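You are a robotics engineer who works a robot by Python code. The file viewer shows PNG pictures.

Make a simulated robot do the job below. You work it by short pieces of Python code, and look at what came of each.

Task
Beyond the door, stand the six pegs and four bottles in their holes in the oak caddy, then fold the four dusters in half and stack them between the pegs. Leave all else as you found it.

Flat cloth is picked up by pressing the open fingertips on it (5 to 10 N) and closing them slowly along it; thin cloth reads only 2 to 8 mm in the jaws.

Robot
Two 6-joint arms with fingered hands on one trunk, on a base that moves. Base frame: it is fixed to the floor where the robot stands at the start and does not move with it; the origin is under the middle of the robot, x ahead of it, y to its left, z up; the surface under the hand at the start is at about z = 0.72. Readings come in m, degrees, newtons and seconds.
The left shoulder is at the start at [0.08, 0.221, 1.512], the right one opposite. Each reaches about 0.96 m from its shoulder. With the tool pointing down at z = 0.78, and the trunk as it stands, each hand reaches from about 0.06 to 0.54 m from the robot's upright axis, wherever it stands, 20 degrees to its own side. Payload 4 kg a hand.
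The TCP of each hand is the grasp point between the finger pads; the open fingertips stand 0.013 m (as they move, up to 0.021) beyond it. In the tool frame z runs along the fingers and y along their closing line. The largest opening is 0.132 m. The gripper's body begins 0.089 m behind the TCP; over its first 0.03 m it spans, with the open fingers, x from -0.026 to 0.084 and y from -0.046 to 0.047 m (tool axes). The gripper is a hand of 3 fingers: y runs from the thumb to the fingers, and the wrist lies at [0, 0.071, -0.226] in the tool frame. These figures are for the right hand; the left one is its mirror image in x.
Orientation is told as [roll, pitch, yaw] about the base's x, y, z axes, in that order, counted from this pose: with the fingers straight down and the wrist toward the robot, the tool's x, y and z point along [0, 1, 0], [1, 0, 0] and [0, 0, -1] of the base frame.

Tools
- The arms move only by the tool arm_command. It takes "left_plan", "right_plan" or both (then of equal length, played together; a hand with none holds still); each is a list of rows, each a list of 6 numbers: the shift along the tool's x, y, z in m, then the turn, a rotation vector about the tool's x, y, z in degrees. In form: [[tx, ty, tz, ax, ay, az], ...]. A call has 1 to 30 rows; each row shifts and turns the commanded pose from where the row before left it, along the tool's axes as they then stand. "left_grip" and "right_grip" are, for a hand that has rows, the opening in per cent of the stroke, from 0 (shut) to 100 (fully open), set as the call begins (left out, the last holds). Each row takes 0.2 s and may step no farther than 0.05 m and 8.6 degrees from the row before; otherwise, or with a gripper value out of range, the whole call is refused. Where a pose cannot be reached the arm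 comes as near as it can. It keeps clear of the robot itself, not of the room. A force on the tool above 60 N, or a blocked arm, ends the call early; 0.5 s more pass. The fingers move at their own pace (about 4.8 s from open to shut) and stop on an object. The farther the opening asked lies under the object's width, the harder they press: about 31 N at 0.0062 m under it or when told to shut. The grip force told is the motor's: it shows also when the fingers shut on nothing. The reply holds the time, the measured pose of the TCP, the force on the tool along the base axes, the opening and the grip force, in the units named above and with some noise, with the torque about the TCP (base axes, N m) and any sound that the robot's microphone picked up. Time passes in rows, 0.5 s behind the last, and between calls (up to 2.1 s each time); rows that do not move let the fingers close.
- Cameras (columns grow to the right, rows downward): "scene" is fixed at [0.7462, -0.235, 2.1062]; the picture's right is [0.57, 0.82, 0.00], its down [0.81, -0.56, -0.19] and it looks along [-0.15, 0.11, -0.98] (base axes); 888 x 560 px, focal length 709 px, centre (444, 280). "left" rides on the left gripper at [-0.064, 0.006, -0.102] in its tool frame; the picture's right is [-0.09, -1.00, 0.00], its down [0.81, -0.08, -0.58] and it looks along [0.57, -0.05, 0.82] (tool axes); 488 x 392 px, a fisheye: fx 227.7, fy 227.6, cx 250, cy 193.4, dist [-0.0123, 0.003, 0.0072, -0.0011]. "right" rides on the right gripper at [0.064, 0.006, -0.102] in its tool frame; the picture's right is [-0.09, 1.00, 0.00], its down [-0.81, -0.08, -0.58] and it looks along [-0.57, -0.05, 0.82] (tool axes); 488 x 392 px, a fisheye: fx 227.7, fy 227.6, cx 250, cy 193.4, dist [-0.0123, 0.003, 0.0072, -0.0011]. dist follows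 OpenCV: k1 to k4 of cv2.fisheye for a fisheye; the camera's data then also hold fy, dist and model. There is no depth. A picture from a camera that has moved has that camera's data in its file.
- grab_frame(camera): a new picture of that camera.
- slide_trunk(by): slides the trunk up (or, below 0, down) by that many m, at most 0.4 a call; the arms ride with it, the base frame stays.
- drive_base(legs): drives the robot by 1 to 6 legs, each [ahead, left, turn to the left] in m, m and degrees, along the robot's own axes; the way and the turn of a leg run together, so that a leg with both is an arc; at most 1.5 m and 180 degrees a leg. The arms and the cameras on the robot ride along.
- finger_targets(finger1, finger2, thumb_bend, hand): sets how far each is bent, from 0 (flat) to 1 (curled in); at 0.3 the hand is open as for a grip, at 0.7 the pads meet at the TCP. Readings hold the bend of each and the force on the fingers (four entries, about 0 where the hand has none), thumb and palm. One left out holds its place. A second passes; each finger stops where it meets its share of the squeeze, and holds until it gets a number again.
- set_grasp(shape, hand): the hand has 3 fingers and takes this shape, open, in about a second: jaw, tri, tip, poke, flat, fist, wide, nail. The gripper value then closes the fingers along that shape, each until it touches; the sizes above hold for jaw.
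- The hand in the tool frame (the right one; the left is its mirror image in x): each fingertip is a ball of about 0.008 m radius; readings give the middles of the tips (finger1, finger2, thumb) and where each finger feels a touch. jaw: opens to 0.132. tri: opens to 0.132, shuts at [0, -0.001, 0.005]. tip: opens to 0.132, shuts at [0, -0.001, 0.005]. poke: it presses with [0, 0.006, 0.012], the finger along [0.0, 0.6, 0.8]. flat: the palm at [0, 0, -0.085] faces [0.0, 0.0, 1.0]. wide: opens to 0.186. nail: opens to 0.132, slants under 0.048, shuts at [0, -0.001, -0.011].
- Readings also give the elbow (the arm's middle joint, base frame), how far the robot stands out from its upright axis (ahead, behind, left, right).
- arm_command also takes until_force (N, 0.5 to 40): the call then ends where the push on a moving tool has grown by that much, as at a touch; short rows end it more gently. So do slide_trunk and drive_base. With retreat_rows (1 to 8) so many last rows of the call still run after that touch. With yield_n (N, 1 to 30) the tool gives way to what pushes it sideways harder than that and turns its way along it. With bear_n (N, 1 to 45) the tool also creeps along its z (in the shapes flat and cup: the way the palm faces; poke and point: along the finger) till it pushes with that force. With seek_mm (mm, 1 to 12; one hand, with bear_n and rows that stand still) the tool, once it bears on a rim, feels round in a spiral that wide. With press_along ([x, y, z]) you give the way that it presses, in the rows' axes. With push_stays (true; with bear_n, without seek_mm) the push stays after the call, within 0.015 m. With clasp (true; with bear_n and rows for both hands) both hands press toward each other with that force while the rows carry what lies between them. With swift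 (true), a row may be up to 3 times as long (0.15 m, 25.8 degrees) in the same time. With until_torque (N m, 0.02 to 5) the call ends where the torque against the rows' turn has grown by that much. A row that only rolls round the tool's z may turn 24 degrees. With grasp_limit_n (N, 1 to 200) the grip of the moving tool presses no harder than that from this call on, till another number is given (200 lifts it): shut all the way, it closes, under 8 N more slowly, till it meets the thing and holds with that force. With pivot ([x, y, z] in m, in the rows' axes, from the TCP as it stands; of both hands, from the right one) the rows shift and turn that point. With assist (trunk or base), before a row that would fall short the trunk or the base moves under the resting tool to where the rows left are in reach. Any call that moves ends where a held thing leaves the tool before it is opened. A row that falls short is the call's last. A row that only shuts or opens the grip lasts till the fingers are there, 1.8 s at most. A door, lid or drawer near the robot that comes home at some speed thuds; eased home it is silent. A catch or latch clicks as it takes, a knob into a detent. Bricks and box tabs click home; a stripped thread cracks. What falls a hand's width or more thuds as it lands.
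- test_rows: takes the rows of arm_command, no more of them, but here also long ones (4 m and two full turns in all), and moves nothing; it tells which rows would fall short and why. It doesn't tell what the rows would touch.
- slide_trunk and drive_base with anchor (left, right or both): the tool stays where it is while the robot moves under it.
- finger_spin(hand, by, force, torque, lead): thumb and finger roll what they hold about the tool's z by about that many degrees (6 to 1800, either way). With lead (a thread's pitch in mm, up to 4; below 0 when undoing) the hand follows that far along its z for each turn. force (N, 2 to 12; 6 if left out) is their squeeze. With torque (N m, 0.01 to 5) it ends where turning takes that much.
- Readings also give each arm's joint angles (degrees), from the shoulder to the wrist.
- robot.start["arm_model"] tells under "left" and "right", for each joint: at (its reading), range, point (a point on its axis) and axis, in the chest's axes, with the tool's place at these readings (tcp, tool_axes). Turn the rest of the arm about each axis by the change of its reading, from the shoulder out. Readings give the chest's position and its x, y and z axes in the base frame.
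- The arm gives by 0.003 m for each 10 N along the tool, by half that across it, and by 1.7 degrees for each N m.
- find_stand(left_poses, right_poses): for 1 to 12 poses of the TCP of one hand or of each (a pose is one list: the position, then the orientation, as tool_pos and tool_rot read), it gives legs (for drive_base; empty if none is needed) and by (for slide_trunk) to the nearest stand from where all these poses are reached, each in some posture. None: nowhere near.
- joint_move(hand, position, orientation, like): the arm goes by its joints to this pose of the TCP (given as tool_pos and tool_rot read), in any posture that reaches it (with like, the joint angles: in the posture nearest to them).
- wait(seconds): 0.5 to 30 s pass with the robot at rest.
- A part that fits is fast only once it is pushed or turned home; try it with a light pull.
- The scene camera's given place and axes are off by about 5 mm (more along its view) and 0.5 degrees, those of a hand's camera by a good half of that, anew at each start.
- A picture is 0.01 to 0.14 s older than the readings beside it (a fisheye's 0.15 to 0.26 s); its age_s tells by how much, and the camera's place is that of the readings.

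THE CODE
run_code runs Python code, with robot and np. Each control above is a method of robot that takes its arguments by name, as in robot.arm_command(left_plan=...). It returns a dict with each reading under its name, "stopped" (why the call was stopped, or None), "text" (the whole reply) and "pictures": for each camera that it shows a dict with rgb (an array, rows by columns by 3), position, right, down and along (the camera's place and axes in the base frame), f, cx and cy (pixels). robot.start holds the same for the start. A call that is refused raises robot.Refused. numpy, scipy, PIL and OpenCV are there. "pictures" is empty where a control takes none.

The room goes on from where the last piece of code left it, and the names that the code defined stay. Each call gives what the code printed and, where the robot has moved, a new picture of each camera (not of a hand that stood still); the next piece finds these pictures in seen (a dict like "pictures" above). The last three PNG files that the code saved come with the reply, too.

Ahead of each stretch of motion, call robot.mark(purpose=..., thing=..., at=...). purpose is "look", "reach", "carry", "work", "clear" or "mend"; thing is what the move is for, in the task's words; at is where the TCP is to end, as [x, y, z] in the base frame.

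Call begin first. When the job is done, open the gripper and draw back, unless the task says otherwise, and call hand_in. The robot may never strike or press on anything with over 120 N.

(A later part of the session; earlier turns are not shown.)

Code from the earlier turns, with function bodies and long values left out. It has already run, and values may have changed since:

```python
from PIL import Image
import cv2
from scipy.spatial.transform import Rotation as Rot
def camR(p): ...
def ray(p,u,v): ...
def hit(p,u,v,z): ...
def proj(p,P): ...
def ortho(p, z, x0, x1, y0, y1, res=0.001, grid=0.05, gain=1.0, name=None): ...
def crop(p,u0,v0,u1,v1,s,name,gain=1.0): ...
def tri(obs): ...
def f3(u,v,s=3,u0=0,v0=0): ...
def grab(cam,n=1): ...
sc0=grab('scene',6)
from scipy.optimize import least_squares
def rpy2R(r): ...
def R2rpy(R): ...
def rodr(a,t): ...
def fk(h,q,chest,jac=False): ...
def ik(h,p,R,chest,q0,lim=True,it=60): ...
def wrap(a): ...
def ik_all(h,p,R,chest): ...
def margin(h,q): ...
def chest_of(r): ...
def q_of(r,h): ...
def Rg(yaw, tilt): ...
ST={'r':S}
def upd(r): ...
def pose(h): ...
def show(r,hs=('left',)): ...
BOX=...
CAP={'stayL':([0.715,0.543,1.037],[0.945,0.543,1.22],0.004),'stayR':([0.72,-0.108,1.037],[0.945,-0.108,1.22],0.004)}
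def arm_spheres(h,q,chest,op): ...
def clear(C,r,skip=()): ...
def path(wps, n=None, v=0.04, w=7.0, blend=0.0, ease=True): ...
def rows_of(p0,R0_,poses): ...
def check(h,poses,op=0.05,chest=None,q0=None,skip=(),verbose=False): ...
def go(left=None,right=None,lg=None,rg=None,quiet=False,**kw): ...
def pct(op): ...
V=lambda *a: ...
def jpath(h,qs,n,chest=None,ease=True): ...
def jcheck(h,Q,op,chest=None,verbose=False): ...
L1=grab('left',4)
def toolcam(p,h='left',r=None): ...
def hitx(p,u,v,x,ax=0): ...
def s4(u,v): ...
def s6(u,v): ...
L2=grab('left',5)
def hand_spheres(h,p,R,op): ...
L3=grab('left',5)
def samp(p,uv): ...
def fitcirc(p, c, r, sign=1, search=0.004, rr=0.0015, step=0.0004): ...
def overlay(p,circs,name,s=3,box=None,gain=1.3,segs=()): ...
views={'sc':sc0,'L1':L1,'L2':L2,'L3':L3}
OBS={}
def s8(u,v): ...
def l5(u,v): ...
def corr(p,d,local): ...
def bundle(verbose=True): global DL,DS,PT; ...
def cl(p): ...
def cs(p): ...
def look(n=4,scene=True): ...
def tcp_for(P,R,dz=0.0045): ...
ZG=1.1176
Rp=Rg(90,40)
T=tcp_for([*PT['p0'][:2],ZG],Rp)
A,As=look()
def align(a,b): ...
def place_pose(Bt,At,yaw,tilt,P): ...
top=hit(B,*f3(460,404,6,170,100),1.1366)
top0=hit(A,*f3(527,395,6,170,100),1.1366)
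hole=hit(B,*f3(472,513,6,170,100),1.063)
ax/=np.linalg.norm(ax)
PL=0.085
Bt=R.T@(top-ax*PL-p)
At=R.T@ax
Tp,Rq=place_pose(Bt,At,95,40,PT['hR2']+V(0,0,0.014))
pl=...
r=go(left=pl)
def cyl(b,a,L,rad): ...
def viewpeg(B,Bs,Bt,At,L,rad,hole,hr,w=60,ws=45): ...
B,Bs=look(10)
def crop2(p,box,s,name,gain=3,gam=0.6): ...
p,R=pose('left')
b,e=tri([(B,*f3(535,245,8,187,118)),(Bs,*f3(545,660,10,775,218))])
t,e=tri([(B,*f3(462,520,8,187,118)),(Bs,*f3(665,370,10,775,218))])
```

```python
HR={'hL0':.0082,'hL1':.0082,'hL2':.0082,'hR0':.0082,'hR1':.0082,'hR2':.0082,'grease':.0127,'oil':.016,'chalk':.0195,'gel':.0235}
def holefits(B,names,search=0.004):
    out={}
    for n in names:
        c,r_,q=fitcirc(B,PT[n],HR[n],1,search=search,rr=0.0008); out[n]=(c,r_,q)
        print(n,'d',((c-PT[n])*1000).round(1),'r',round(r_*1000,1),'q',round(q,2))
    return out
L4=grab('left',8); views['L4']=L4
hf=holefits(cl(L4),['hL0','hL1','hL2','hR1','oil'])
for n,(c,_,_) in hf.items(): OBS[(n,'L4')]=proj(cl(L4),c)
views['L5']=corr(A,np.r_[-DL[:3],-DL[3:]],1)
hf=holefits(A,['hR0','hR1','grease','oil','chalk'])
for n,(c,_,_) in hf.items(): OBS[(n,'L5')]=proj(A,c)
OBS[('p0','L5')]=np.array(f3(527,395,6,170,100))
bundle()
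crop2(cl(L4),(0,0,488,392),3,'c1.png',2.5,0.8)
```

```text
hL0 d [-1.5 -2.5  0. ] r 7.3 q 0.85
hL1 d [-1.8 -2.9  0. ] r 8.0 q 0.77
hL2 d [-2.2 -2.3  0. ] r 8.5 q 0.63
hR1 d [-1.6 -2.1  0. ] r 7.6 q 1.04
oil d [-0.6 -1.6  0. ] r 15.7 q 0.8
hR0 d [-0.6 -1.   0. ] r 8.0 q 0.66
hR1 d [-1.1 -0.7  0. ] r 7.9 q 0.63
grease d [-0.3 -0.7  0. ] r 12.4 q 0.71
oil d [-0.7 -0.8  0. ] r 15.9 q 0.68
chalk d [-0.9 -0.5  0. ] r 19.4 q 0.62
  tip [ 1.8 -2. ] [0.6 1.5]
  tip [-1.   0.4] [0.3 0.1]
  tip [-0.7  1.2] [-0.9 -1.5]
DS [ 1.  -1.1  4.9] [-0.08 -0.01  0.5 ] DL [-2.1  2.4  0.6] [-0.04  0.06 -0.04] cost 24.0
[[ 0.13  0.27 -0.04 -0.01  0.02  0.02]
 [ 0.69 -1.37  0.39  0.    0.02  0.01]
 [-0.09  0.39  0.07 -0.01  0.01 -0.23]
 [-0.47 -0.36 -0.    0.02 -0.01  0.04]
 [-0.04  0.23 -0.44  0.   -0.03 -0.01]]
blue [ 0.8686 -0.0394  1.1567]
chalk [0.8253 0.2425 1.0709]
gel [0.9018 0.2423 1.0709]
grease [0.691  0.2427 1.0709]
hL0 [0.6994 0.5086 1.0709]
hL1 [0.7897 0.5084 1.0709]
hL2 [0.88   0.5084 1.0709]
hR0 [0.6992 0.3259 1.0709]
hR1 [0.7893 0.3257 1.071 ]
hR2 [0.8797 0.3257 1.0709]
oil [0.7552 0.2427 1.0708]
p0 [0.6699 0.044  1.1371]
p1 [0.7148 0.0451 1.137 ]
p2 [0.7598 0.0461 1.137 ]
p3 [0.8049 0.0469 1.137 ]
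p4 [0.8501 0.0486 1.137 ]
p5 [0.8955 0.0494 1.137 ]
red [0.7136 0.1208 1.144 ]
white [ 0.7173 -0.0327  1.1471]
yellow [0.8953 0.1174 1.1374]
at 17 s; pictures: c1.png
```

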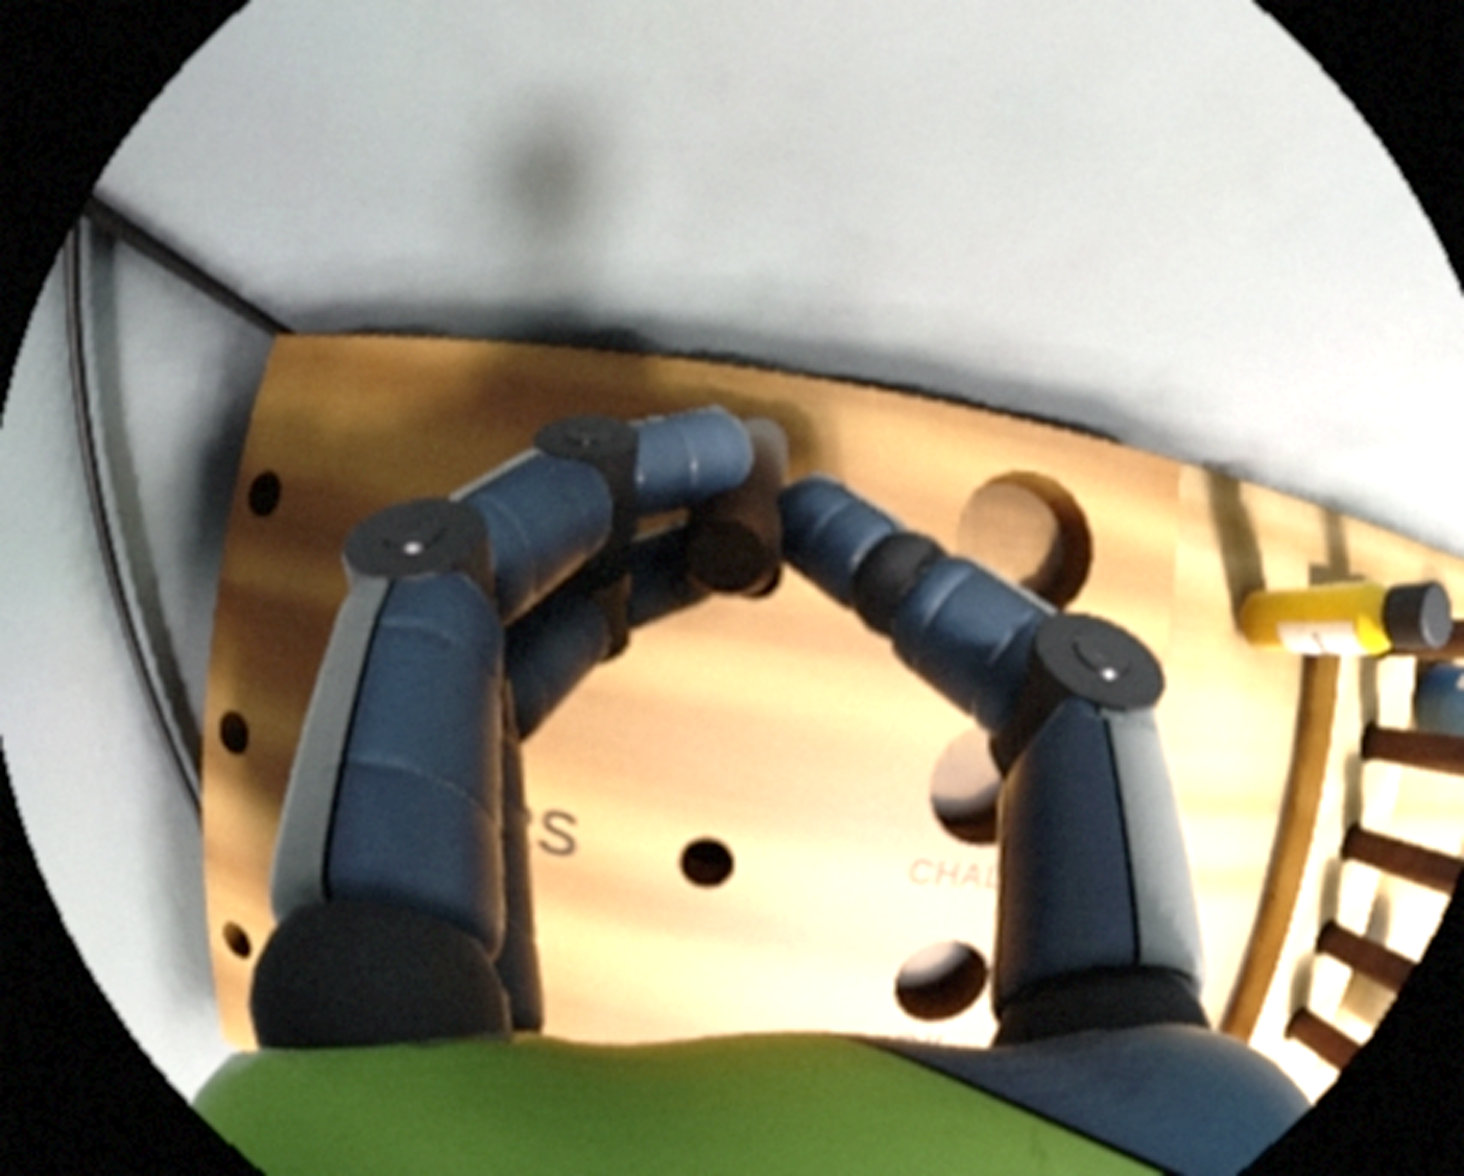

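```python
C4=cl(L4); C2=cl(L2); C0=cs(sc0)
obs=[(C4,f3(200,812)),(C4,f3(113,560)),(C4,f3(73,240)),(C2,f3(309,245)),(C2,f3(336,100)),(C2,f3(360,5)),(C0,f3(340,520,8,800,50)),(C0,f3(700,725,8,800,50))]
def rs(x):
    a=V(0.72,x[0],x[1]);b=V(0.94,x[0],x[2]);o=[]
    for c,uv in obs:
        n=np.cross(ray(c,*uv),b-a);n/=np.linalg.norm(n);o.append(n@(a-c['position'])*1000)
    return o
s=least_squares(rs,[0.54,1.05,1.22]);print('stay',s.x.round(4),np.round(s.fun,1))
print('floor/left wall',hit(C0,460,3,0),hit(C0,550,121,0))
print('shelf corner',tri([(C0,*s4(1135,112)),(C2,*f3(241,428)),(cl(L1),*f3(297,288))]))
print('caddy corners',hit(C4,*f3(275,335),1.0709),hit(C4,*f3(1180,466),1.0709),hit(C0,*s4(443,614),1.0709))
print('shelf back',hit(C0,*s4(800,1412),1.048),hit(C0,*s4(560,1595),1.048), 'table corner',hit(C0,*s4(522,72),0.72))
print('bracket top',tri([(cl(L3),*f3(1060,80)),(C0,*f3(1200,965,2))]))
def fitrod(obsB,obsT,g,L,stop,sig_g=V(.0007,.0007,.002),sigL=0.002,verbose=True):
    # unknown bottom & top in the tool frame; obs: [(cam,uv,sigma)]
    p,R=pose('left')
    def res(x):
        b,t=x[:3],x[3:]; o=[]
        for c,uv,sg in obsB: o+=list((proj(c,p+R@b)-uv)/sg)
        for c,uv,sg in obsT: o+=list((proj(c,p+R@t)-uv)/sg)
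        a=(t-b)/np.linalg.norm(t-b); o+=list((t-a*stop-g)/sig_g); o.append((np.linalg.norm(t-b)-L)/sigL); return o
    s=least_squares(res,np.r_[g+V(0.01,0,L-stop),g-V(0,0,stop)],x_scale=0.001); b,t=s.x[:3],s.x[3:]; a=(t-b)/np.linalg.norm(t-b)
    if verbose: print('B',b.round(4),'T',t.round(4),'L',np.linalg.norm(t-b).round(4),'tilt xy',np.degrees(np.arctan2(-a[:2],-a[2])).round(1),'res',np.round(s.fun,1))
    return b,a
B,Bs=look(8)
Bt,At=fitrod([(B,f3(535,240,8,187,118),0.7),(Bs,f3(352,560,10,795,228),1.2)],[(B,f3(443,540,8,187,118),0.5)],V(0,0.0035,0.004),0.085,0.019,V(.001,.001,.002),0.004)
viewpeg(B,Bs,Bt,At,PL,0.0073,PT['hR2'],0.0083)
```

```text
stay [0.556  1.0332 1.1582] [ 0.4 -0.4 -0.   0.1  0.1  0.9 -0.1 -1.1]
floor/left wall [-0.30317018  0.55813322  0.        ] [0.19293993 0.55523473 0.        ]
shelf corner (array([0.62633722, 0.55534723, 1.03771022]), [array([-0.5,  0.1]), array([ 0.2, -0.7]), array([-0.5,  0.3])])
caddy corners [0.94203981 0.52539121 1.0709    ] [0.94007184 0.18343649 1.0709    ] [0.63732927 0.18419408 1.0709    ]
shelf back [0.95151643 0.11400047 1.048     ] [0.9527678  0.00126689 1.048     ] table corner [0.3889942  0.54237412 0.72      ]
bracket top (array([ 0.95075187, -0.10899956,  1.04715527]), [array([-1., -1.]), array([-1.7, -0.1])])
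B [ 0.0131 -0.002   0.0677] T [-0.0034  0.0061 -0.0151] L 0.0848 tilt xy [11.3 -5.6] res [ 0.1 -0.1 -0.2 -0.2  0.1 -0.   0.3  0.8 -0.3 -0. ]
boxes (np.int64(189), np.int64(101)) (np.int64(787), np.int64(228))
at 17 s; pictures: c1.png, c2.png
```

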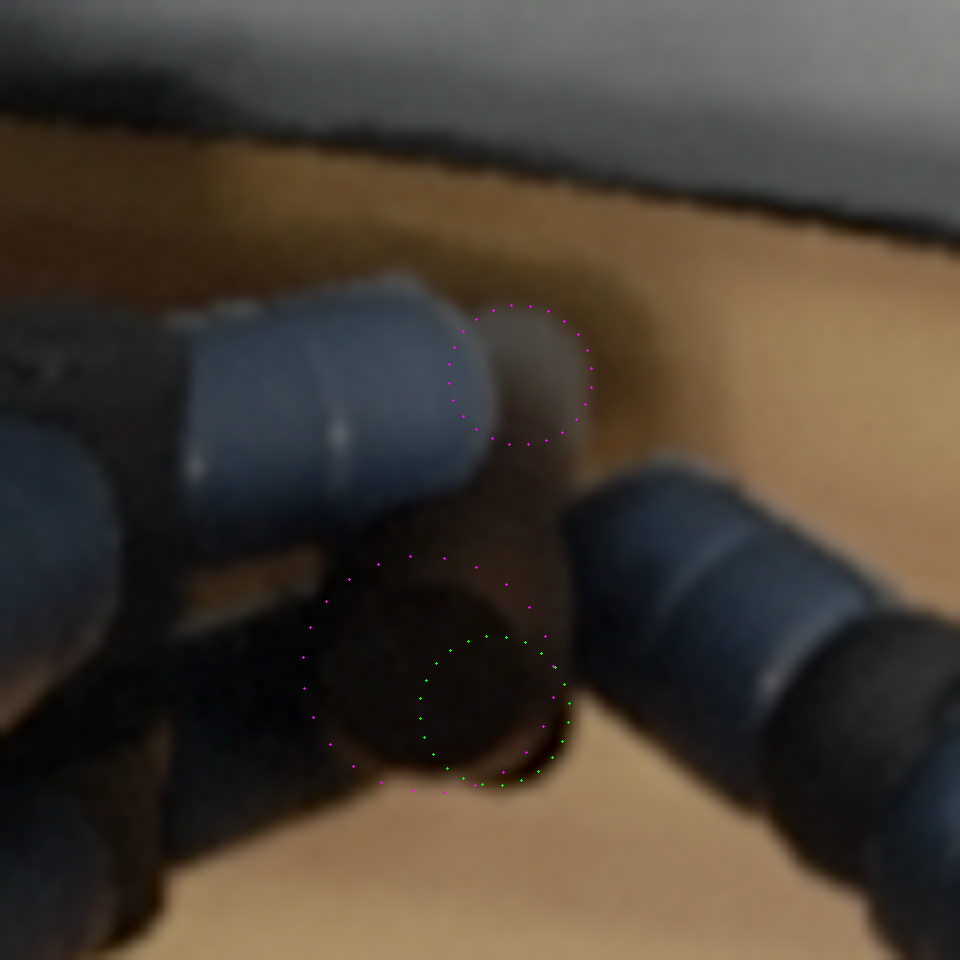

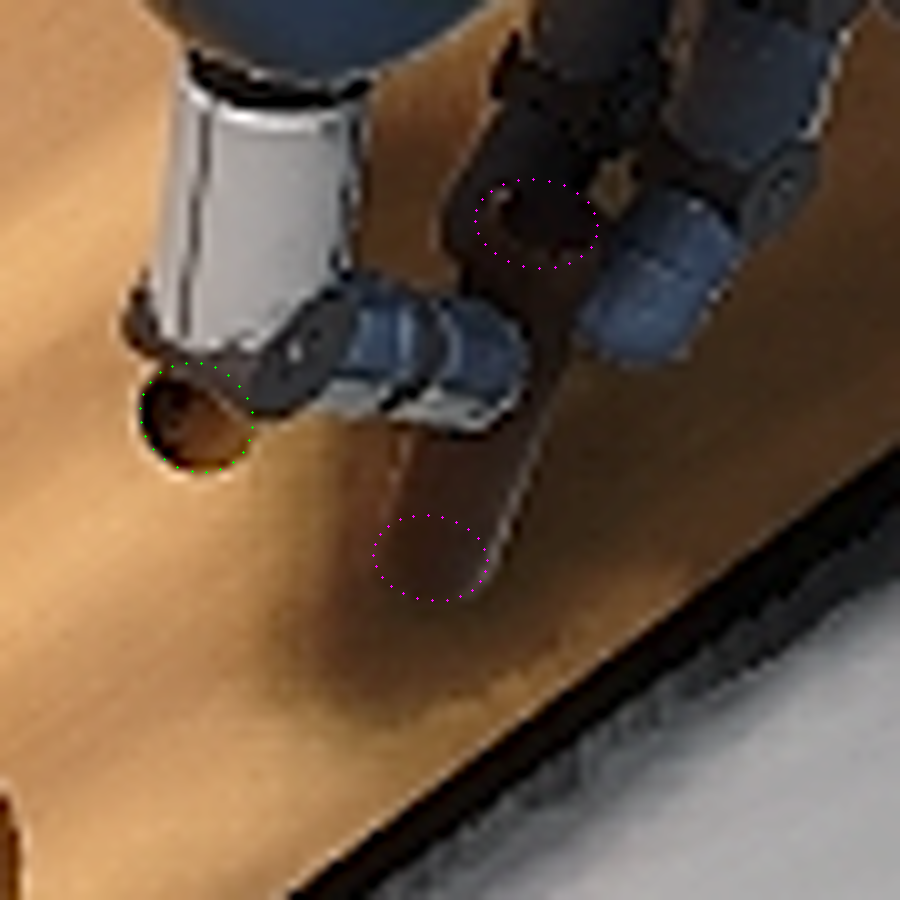

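```python
BOX.update({'shelf':([0.626,-0.11,1.022],[0.95,0.556,1.048]),'caddy':([0.637,0.183,1.045],[0.942,0.526,1.071]),'wallL':([-0.4,0.555,0],[1.1,0.8,2.5]),'wallF':([0.95,-1,0],[1.2,0.6,2.5])})
CAP['stayL']=([0.72,0.553,1.04],[0.945,0.553,1.18],0.004)
ch=chest_of(ST['r'])
for n in('hR2','hL2','hL1','hL0','hR1','hR0'):
  for yaw in(95,110,125,140,155,170,180):
    T,R=place_pose(Bt,At,yaw,11,PT[n]+V(0,0,-0.02))
    s=ik_all('left',T,R,ch)
    if s:
        c=clear(*arm_spheres('left',s[0],ch,0.025),skip=('caddy','shelf')); print(n,yaw,s[0].round(0),round(c[0],3),c[1:])
    else: print(n,yaw,'-')
```

```text
hR2 95 [ 12.  58.  39.  36. -91.  81.] 0.004 ('wallF', 30)
hR2 110 [ 11.  54.  46.  33. -85.  96.] 0.004 ('wallF', 30)
hR2 125 [ 10.  52.  50.  27. -79. 111.] 0.006 ('wallF', 30)
hR2 140 [  9.  52.  51.  20. -73. 126.] 0.012 ('wallF', 30)
hR2 155 [  7.  52.  51.  11. -68. 142.] 0.006 ('wallF', 19)
hR2 170 [  6.  53.  48.   1. -65. 160.] -0.001 ('wallF', 19)
hR2 180 [  5.  55.  45.  -6. -64. 171.] -0.004 ('wallF', 19)
hL2 95 -
hL2 110 -
hL2 125 -
hL2 140 -
hL2 155 -
hL2 170 -
hL2 180 -
hL1 95 [  30.   52.   50.   37. -106.   70.] -0.049 ('wallL', 34)
hL1 110 [ 29.  49.  56.  36. -99.  84.] -0.035 ('wallL', 34)
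hL1 125 [ 28.  47.  61.  33. -92.  98.] -0.02 ('wallL', 34)
hL1 140 [ 27.  45.  64.  28. -85. 112.] -0.004 ('wallL', 30)
hL1 155 [ 25.  44.  65.  20. -79. 127.] -0.011 ('wallL', 30)
hL1 170 [ 24.  44.  65.  11. -75. 142.] -0.017 ('wallL', 30)
hL1 180 [ 23.  45.  64.   5. -73. 153.] -0.019 ('wallL', 30)
hL0 95 [  34.   38.   77.   40. -118.   75.] -0.05 ('wallL', 34)
hL0 110 [  33.   35.   81.   39. -110.   88.] -0.036 ('wallL', 34)
hL0 125 [  32.   33.   85.   35. -103.  101.] -0.02 ('wallL', 34)
hL0 140 [ 31.  32.  87.  29. -96. 114.] -0.004 ('wallL', 30)
hL0 155 [ 29.  31.  88.  22. -90. 127.] -0.012 ('wallL', 30)
hL0 170 [ 28.  31.  88.  13. -86. 141.] -0.017 ('wallL', 30)
hL0 180 [ 26.  32.  88.   7. -84. 151.] -0.02 ('wallL', 30)
hR1 95 [  14.   39.   75.   37. -106.   90.] 0.094 ('wallF', 30)
hR1 110 [ 13.  37.  78.  33. -99. 103.] 0.094 ('wallF', 30)
hR1 125 [ 12.  36.  81.  27. -92. 116.] 0.097 ('wallF', 30)
hR1 140 [ 10.  35.  82.  20. -86. 130.] 0.102 ('wallF', 30)
hR1 155 [  8.  35.  81.  11. -82. 144.] 0.097 ('wallF', 19)
hR1 170 [  7.  36.  80.   1. -80. 159.] 0.089 ('wallF', 19)
hR1 180 [  6.  37.  78.  -5. -80. 169.] 0.087 ('wallF', 19)
hR0 95 [  17.   26.   97.   40. -115.   94.] 0.117 ('red', 19)
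hR0 110 [  15.   25.  100.   35. -107.  106.] 0.117 ('red', 19)
hR0 125 [  14.   23.  102.   29. -100.  118.] 0.122 ('red', 19)
hR0 140 [ 12.  23. 103.  21. -95. 131.] 0.133 ('red', 19)
hR0 155 [ 10.  23. 102.  12. -91. 144.] 0.145 ('red', 24)
hR0 170 [  8.  24. 101.   2. -89. 158.] 0.152 ('red', 24)
hR0 180 [  7.  24. 100.  -5. -89. 167.] 0.157 ('red', 26)
at 17 s; pictures: none, as the robot has not moved
```

```python
Tp,Rq=place_pose(Bt,At,130,11,PT['hR2']+V(0,0,0.008))
p,R=pose('left')
pl=path([(p,R),(Tp,Rq)],w=7.5); check('left',pl,0.012)
print([ (pp+RR@Bt).round(3).tolist() for pp,RR in pl])
robot.mark(purpose='carry',thing='first peg',at=Tp.round(3).tolist())
r=go(left=pl); print(Tp,R2rpy(Rq),r['left_touch'],r['left_fingertips'])
B,Bs=look(8)
def viewpeg(B,Bs,Bt,At,L,rad,hole,hr,w=50,ws=45,gain=3,gs=3):
    p,R=pose('left'); b=p+R@Bt; a=R@At
    u,v=proj(B,b+a*L*0.4).astype(int); overlay(B,[(hole,hr)],'c1.png',10,(u-w,v-w,u+w,v+w),segs=cyl(b,a,L,rad),gain=gain)
    u2,v2=proj(Bs,b+a*L*0.3).astype(int); u2=min(u2,888-ws); overlay(Bs,[(hole,hr)],'c2.png',10,(u2-ws,v2-ws,u2+ws,v2+ws),segs=cyl(b,a,L,rad),gain=gs)
    print('boxes',(int(u-w),int(v-w)),(int(u2-ws),int(v2-ws)))
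viewpeg(B,Bs,Bt,At,PL,0.007,PT['hR2'],0.0082)
```

```text
left: n=8 ik_err=0.0000 jmargin=31 maxjstep=7 clear=(np.float64(0.008), 'wallF', 30, 7) qend=[ 10.  53.  53.  25. -80. 117.]
[[0.91, 0.329, 1.091], [0.906, 0.33, 1.088], [0.901, 0.33, 1.086], [0.896, 0.33, 1.084], [0.892, 0.329, 1.082], [0.887, 0.328, 1.08], [0.882, 0.327, 1.079], [0.88, 0.326, 1.079]]
t=18.8 stop=None
 left: p=[0.8833, 0.3207, 1.1488] rot=[-11.1, -5.3, 129.8] F=[1.4, 1.6, -0.1] open=0.0101 gf=14.2 q=[10.0, 52.0, 55.0, 25.0, -81.0, 118.0]
[0.88240169 0.32192647 1.14775718] [-11.25944146  -5.45767768 130.01236585] [[-0.0072, 0.0085, 0.0027], [0.0074, 0.0095, 0.0047], [0.0005, -0.0031, 0.0035]] [[-0.0122, 0.011, 0.0049], [0.0118, 0.013, 0.004], [0.0, -0.0104, 0.0032]]
boxes (200, 108) (772, 220)
at 19 s; pictures: scene, left, c1.png, c2.png
```

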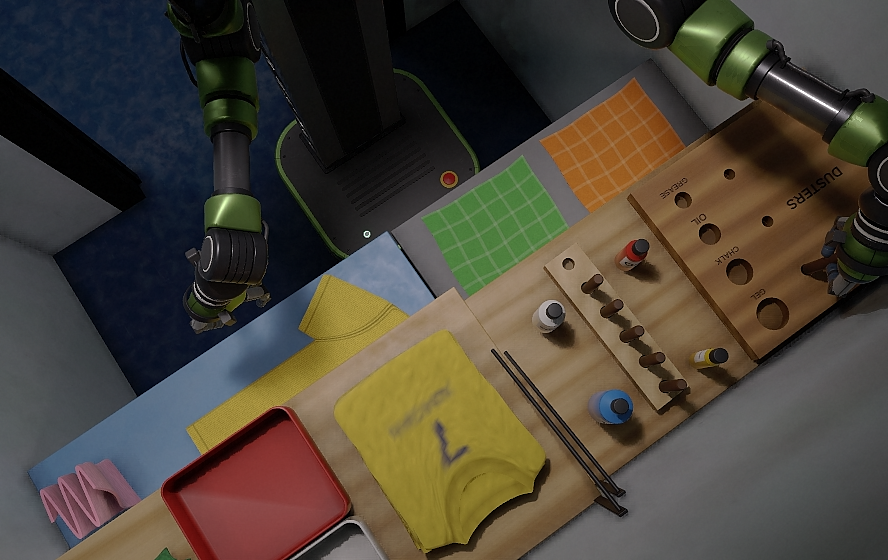

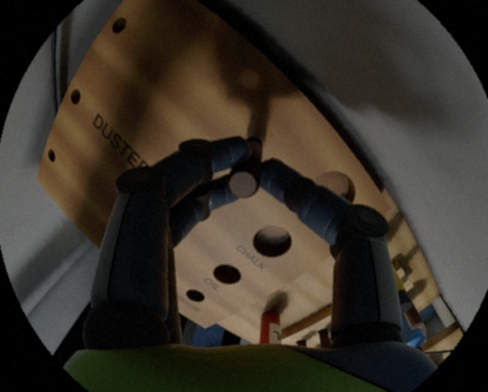

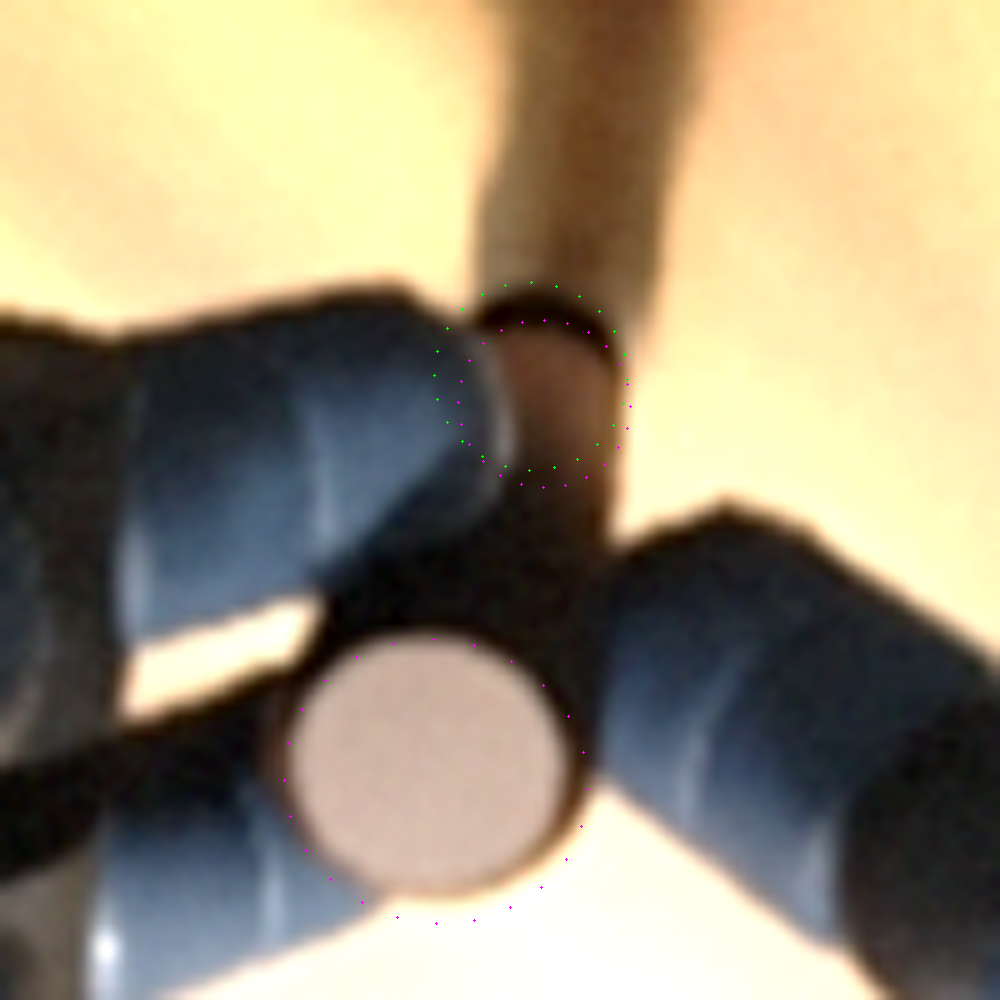

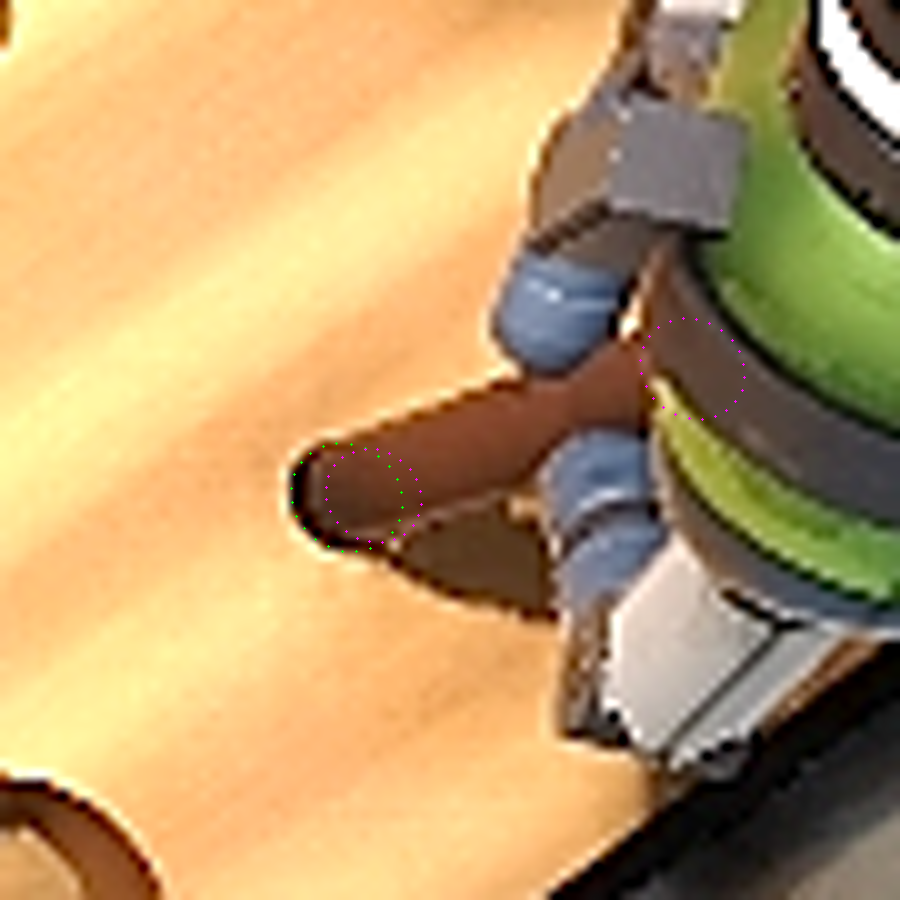

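```python
hf=holefits(B,['hL0','hL1','hL2','oil','chalk','grease'])
hs=holefits(Bs,['hR0','hR1','gel','chalk'],0.002)
crop2(B,(235,130,275,170),24,'c1.png',3.5,0.7); crop2(Bs,(795,250,835,290),24,'c2.png',2.5,0.7)
print(proj(B,PT['hR2']),proj(Bs,PT['hR2']))
```

```text
hL0 d [-1.1 -2.5  0. ] r 6.8 q 0.86
hL1 d [-1.1 -2.4  0. ] r 7.5 q 0.86
hL2 d [-1.6 -2.4  0. ] r 8.0 q 0.8
oil d [-0.5 -1.2  0. ] r 15.0 q 0.94
chalk d [ 0.1 -0.2  0. ] r 19.1 q 0.76
grease d [-0.9 -1.5  0. ] r 11.3 q 0.92
hR0 d [-0.1  0.   0. ] r 8.7 q 1.18
hR1 d [0.1 0.  0. ] r 8.6 q 1.23
gel d [-0.1  0.1  0. ] r 24.0 q 1.05
chalk d [ 0.  -0.1  0. ] r 20.0 q 1.1
[252.5556149  145.22741346] [806.18590948 269.25905015]
at 19 s; pictures: c1.png, c2.png
```

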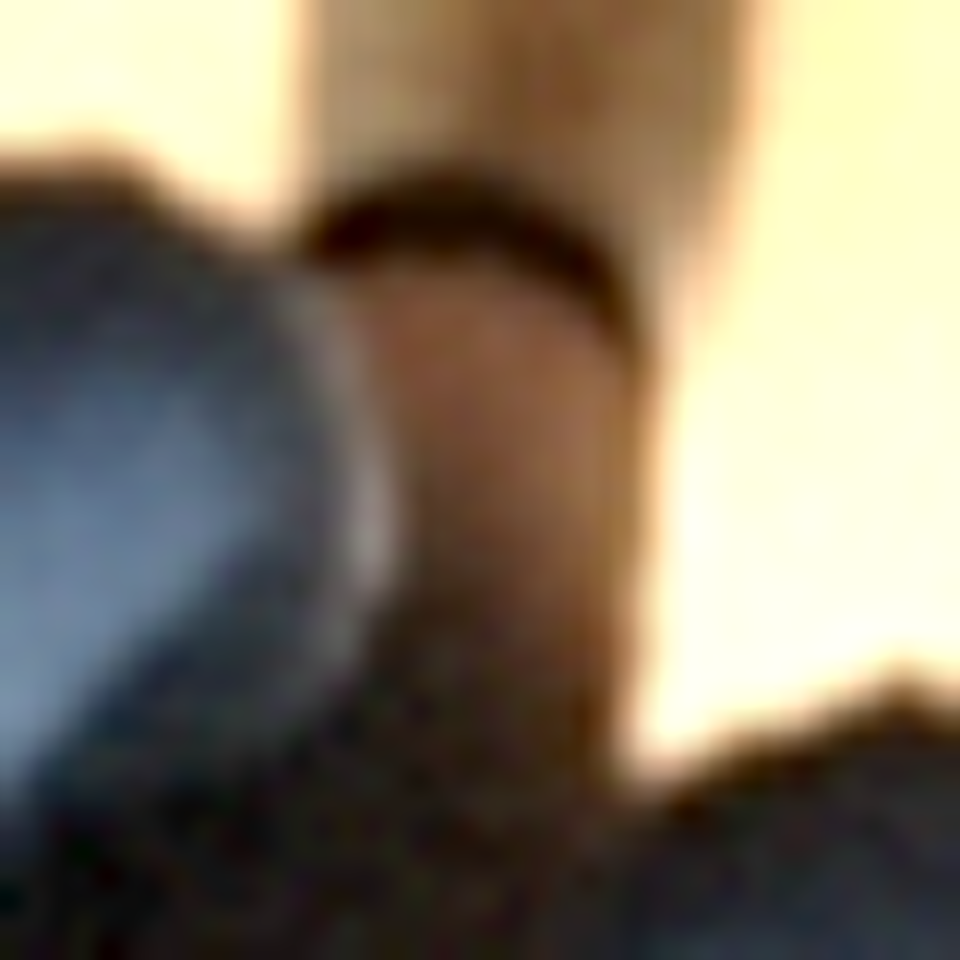

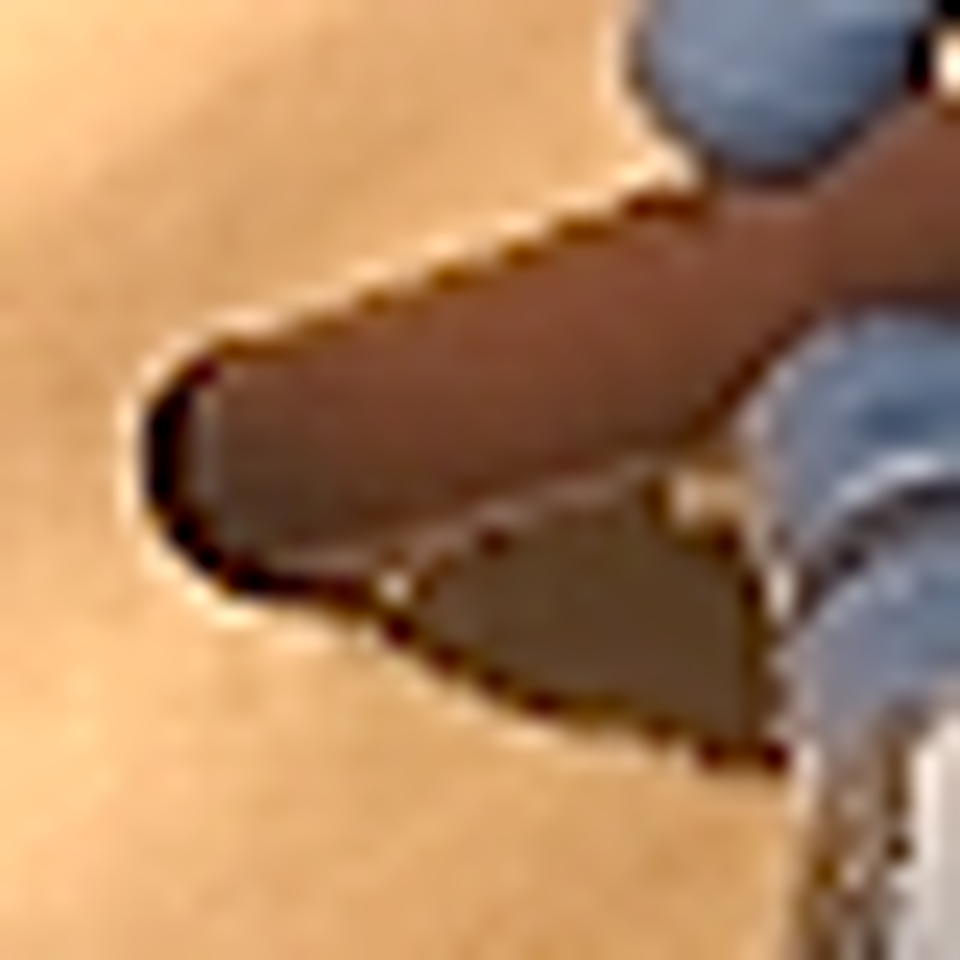

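```python
def offs(H,obs):
    J=[];y=[]
    for c,d,sg in obs:
        Jc=np.stack([(proj(c,H+e*1e-4)-proj(c,H))/1e-4 for e in np.eye(3)],1); J.append(Jc/sg); y.append(np.array(d)/sg)
    J=np.vstack(J);y=np.concatenate(y); d=np.linalg.lstsq(J,y,rcond=None)[0]
    print('offset mm',(d*1000).round(2),'res',(J@d-y).round(1),'sd',(np.sqrt(np.diag(np.linalg.inv(J.T@J)))*1000).round(2)); return d
d=offs(PT['hR2'],[(B,(0.55,2.3),0.6),(Bs,(0.96,-0.6),0.35)])
p,R=pose('left')
print('B in tool',R.T@(PT['hR2']+d-p))
print(ST['r']['left_force'])
```

```text
offset mm [-0.34 -1.15  5.12] res [-0.4  0.1  0.1  0.5] sd [0.36 0.43 1.04]
B in tool [ 0.01456813 -0.00130292  0.07146437]
[1.4, 1.6, -0.1]
at 19 s; pictures: none, as the robot has not moved
```

```python
p,R=pose('left')
p1=p+V(0.0003,0.0010,-0.002)
pl=[(p1,R)]+[(p1-V(0,0,0.004*k),R) for k in range(1,8)]
robot.mark(purpose='carry',thing='first peg',at=(p1-V(0,0,0.024)).round(3).tolist())
r=go(left=pl,until_force=4); print(r['left_touch'],r['left_moment'])
print('bottom z',r['left_tool_pos'][2]-p[2]+1.076)
B,Bs=look(4)
crop2(B,(200,110,300,210),8,'c1.png',3,0.7); crop2(Bs,(772,220,862,310),10,'c2.png',2.5,0.7)
```

```text
t=21.2 stop=stopped in row 8 (left hand): the force on the tool changed by as much as was asked; the commanded pose now lies on the row's line, as far along as the tool got
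 left: p=[0.8842, 0.3219, 1.1226] rot=[-11.2, -5.3, 129.7] F=[0.3, 1.2, 1.6] open=0.0094 gf=14.2 q=[10.0, 52.0, 52.0, 26.0, -78.0, 116.0]
[[-0.0067, 0.0078, 0.0026], [0.0072, 0.0092, 0.0065], [0.0009, -0.0041, 0.0035]] [-0.17, 0.04, -0.03]
bottom z 1.0498
at 21 s; pictures: scene, left, c1.png, c2.png
```

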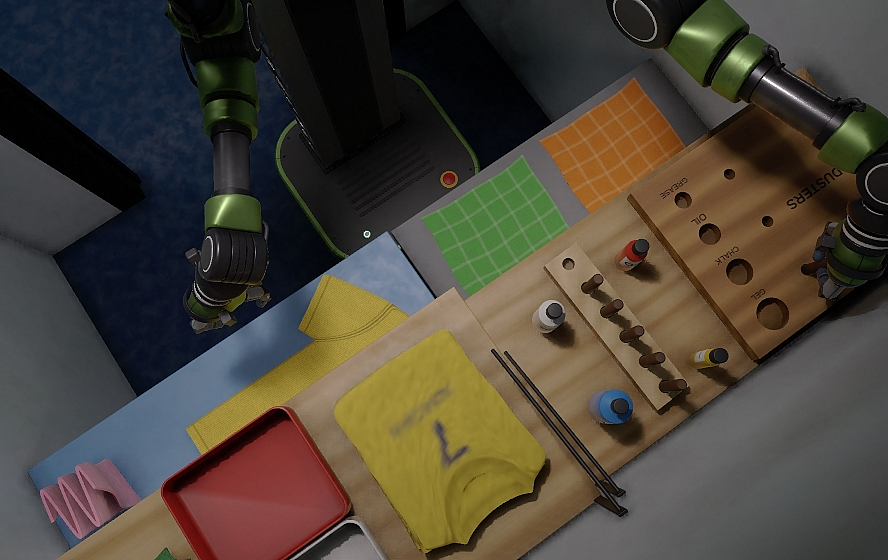

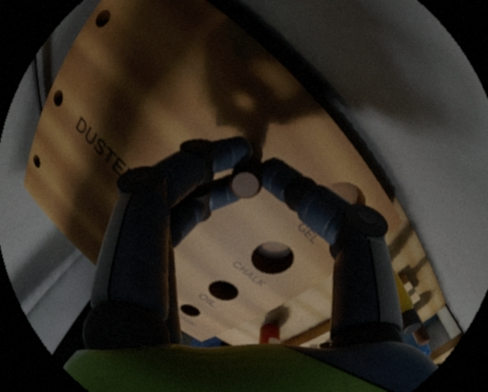

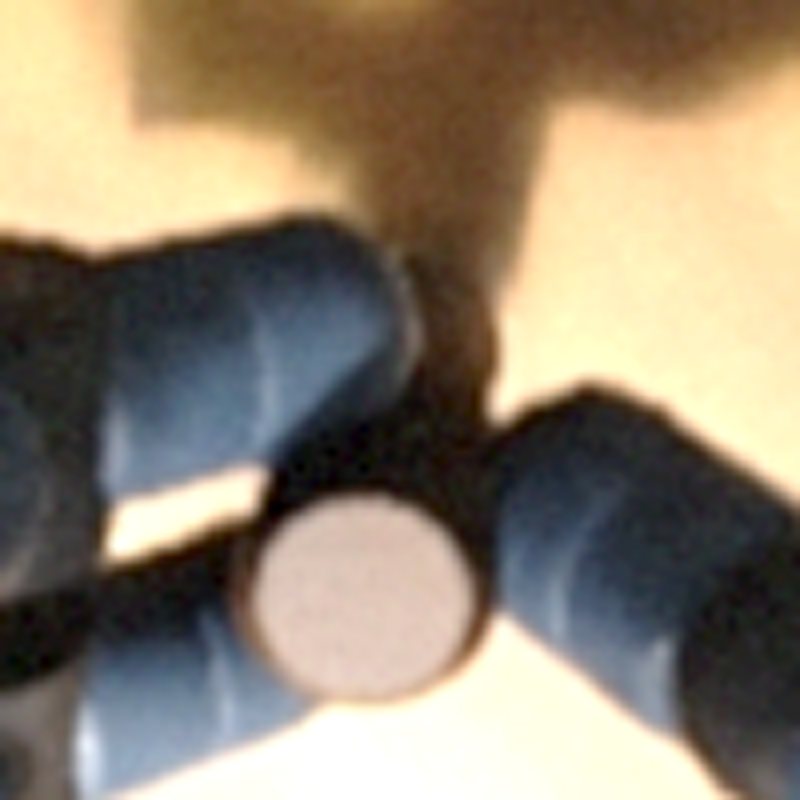

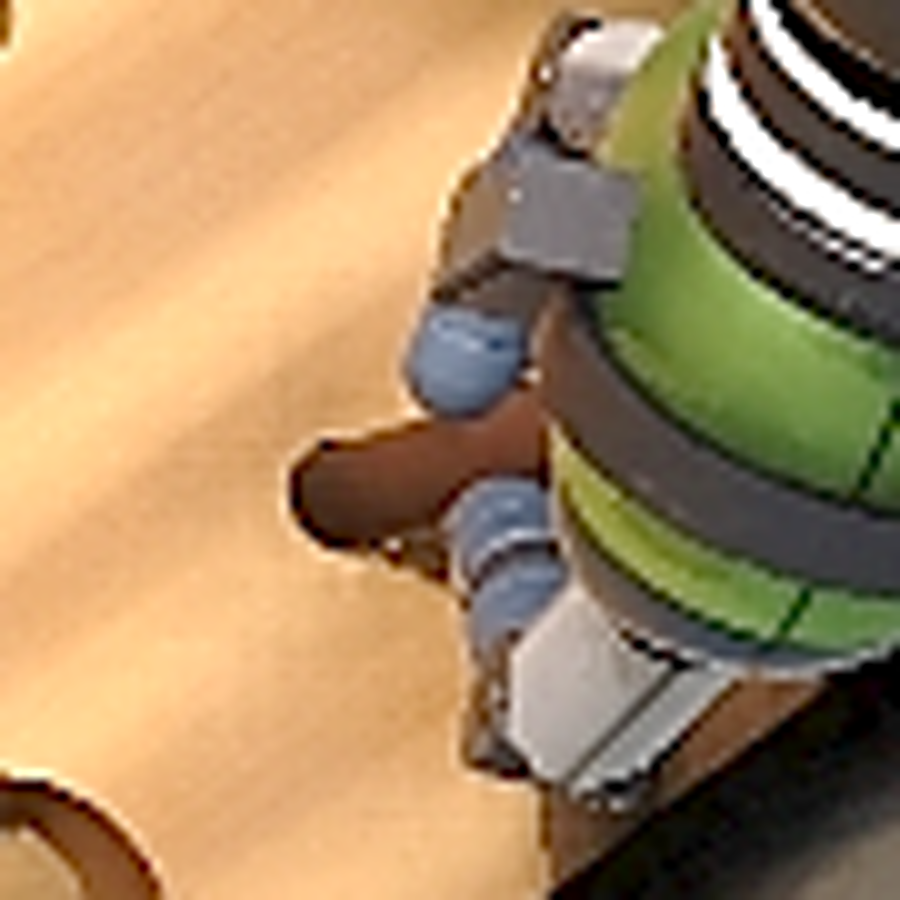

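```python
def hand_spheres(h,p,R,op):
    sx=1 if h=='right' else -1; L=[]
    yt=op/2+0.008
    for x,sy in((0.012,1),(-0.012,1),(0,-1)):
        yk=(0.042 if sy>0 else 0.046)+0.2*op
        a=np.array([x*1.1,sy*0.03,-0.091]);k=np.array([x*1.1,sy*yk,-0.05]);d=np.array([x,sy*(0.022+0.42*op),-0.015]);t=np.array([x,sy*yt,0.005])
        for s in(0,.33,.66): L.append((a+(k-a)*s,0.012))
        L+=[(k,0.012),((k+d)/2,0.011),(d,0.010),((d+t)/2,0.0085),(t,0.008)]
    for y in(-0.018,0,0.018):
        for z in(-0.11,-0.13): L.append((np.array([0,y,z]),0.029))
    L+= [(np.array([sx*0.066,0.006,-0.106]),0.02),(np.array([sx*0.04,0.006,-0.115]),0.015),(np.array([0,0.025,-0.172]),0.036),(np.array([0,0.048,-0.2]),0.04),(np.array([0,0.071,-0.226]),0.053)]
    return np.array([p+R@c for c,_ in L]),np.array([r for _,r in L])
def stand(n,xy,top,r): CAP[n]=([xy[0],xy[1],1.05],[xy[0],xy[1],top-r*0.6],r)
for i in range(1,6): stand(f'p{i}',PT[f'p{i}'],1.137,0.007)
stand('hR2',PT['hR2'],1.138,0.007)
for n,rb in(('red',.015),('white',.0185),('yellow',.0118),('blue',.0225)):
    stand(n,PT[n],PT[n][2]-0.02,rb); stand(n+'cap',PT[n],PT[n][2],0.0105)
BOX['holder']=([0.65,0.015,1.04],[0.92,0.078,1.064])
GP=V(0,0.0015,0.004)
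def grasp_pose(xy,z,yaw,tilt,g=GP):
    R=Rg(yaw,tilt); return V(xy[0],xy[1],z)-R@g,R
ch=chest_of(ST['r'])
for n,skip in (('p1',['p1']),('p2',['p1','p2']),('p3',['p1','p2','p3']),('p4',['p1','p2','p3','p4']),('p5',['p1','p2','p3','p4','p5'])):
  for tilt in(70,78):
    s_=f'{n} {tilt}:'
    for yaw in(80,86,90,94,100):
        T,R=grasp_pose(PT[n],1.116,yaw,tilt); s=ik_all('left',T,R,ch); c=clear(*arm_spheres('left',s[0],ch,0.032),skip=skip)
        s_+=f' {yaw}:{c[0]*1000:.0f} {c[1]}/{c[2]}'
    print(s_,s[0].round(0))
for n in('hL2','hL1','hL0'):
  for yaw in(110,120,130,140):
    T,R=grasp_pose(PT[n],1.116,yaw,78); s=ik_all('left',T,R,ch); c=clear(*arm_spheres('left',s[0],ch,0.032))
    print(n,yaw,s[0].round(0),round(c[0],3),c[1:])
```

```text
p1 70: 80:16 red/4 86:19 red/5 90:18 white/21 94:16 white/21 100:12 white/20 [-24.  -3. 110.  14. -32.  90.]
p1 78: 80:16 red/4 86:19 red/5 90:18 white/21 94:16 white/21 100:11 white/20 [-25.  -5. 106.  15. -21.  82.]
p2 70: 80:-7 red/3 86:-1 red/3 90:2 white/19 94:-2 white/19 100:-6 whitecap/19 [-21.   3. 103.  19. -32.  84.]
p2 78: 80:-8 red/3 86:-2 red/3 90:-1 white/19 94:-6 white/19 100:-11 white/19 [-22.   1.  99.  23. -22.  75.]
p3 70: 80:5 redcap/28 86:13 red/1 90:15 red/2 94:15 white/18 100:7 whitecap/24 [-19.   9.  95.  23. -32.  80.]
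p3 78: 80:2 redcap/28 86:9 red/1 90:11 white/18 94:10 white/18 100:4 white/24 [-20.   8.  92.  30. -22.  67.]
p4 70: 80:2 redcap/32 86:13 redcap/32 90:22 redcap/32 94:18 whitecap/25 100:8 whitecap/25 [-17.  16.  86.  28. -31.  74.]
p4 78: 80:-9 redcap/32 86:5 redcap/32 90:16 redcap/32 94:12 white/25 100:1 whitecap/25 [-18.  14.  83.  38. -21.  60.]
p5 70: 80:-2 redcap/33 86:-1 redcap/33 90:3 redcap/34 94:5 blue/19 100:-2 blue/19 [-16.  23.  76.  34. -29.  68.]
p5 78: 80:-27 redcap/33 86:-23 redcap/33 90:-14 redcap/33 94:-7 redcap/34 100:-3 blue/19 [-16.  22.  73.  47. -20.  50.]
hL2 110 [ 30.  28.  62.  78. -51.  16.] 0.005 ('stayL', 4)
hL2 120 [ 26.  25.  67.  72. -38.  23.] 0.011 ('stayL', 14)
hL2 130 [ 22.  25.  68.  62. -25.  35.] 0.013 ('stayL', 15)
hL2 140 [ 17.  26.  66.  34. -13.  63.] 0.016 ('stayL', 15)
hL1 110 [ 35.  15.  83.  74. -58.  22.] 0.005 ('wallL', 34)
hL1 120 [ 31.  12.  86.  68. -45.  29.] 0.015 ('wallL', 13)
hL1 130 [ 26.  11.  88.  56. -32.  41.] 0.019 ('wallL', 15)
hL1 140 [ 21.  11.  87.  32. -21.  65.] 0.021 ('wallL', 15)
hL0 110 [ 43.   4.  97.  75. -66.  24.] 0.005 ('wallL', 34)
hL0 120 [ 38.   1. 100.  69. -52.  29.] 0.015 ('wallL', 13)
hL0 130 [ 32.  -1. 102.  59. -38.  39.] 0.019 ('wallL', 15)
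hL0 140 [ 25.  -1. 102.  39. -26.  59.] 0.021 ('wallL', 15)
at 21 s; pictures: none, as the robot has not moved
```

```python
def plen(*segs):
    out=[]
    for s in segs: out+=s
    return out
p,R=pose('left')
T,Rp=grasp_pose(PT['p1'],1.116,90,78)
pl=[(p,R),(p,R)]+path([(p,R),(p+V(-0.004,-0.002,0.05),R),(V(0.74,0.15,1.215),Rg(100,58)),(T+V(-0.03,0.005,0.075),Rp),(T+V(-0.008,0,0.025),Rp),(T,Rp)],v=0.036,w=7.5,blend=0.7)
check('left',pl[:4],0.032,skip=['hR2']); check('left',pl[4:],0.032,skip=['p1'])
robot.mark(purpose='clear',thing='first peg',at=(p+V(0,0,0.05)).round(3).tolist())
r=go(left=pl[:4],lg=pct(0.032),quiet=True) if False else None
robot.mark(purpose='reach',thing='second peg',at=T.round(3).tolist())
r=go(left=pl,lg=pct(0.032)); print(T)
A,As=look(3)
p,R=pose('left')
overlay(A,[(PT['p1'],0.0061)],'c1.png',4,(150,80,350,280)); crop2(As,(500,180,888,380),3,'c2.png',1.5,0.8)
```

```text
left: n=4 ik_err=0.0001 jmargin=32 maxjstep=7 clear=(np.float64(0.009), 'wallF', 30, 1) qend=[  9.  51.  60.  25. -83. 118.]
left: n=14 ik_err=0.0001 jmargin=23 maxjstep=21 clear=(np.float64(0.018), 'white', 21, 13) qend=[-18.  -6. 107.  48. -30.  50.]
t=26.6 stop=None
 left: p=[0.7115, 0.0428, 1.1166] rot=[-78.0, 0.0, 90.3] F=[1.8, 1.9, 2.9] open=0.0335 gf=0.1 q=[-18.0, -6.0, 107.0, 48.0, -30.0, 50.0]
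[0.71085724 0.0436229  1.11683165]
at 27 s; pictures: scene, left, c1.png, c2.png
```

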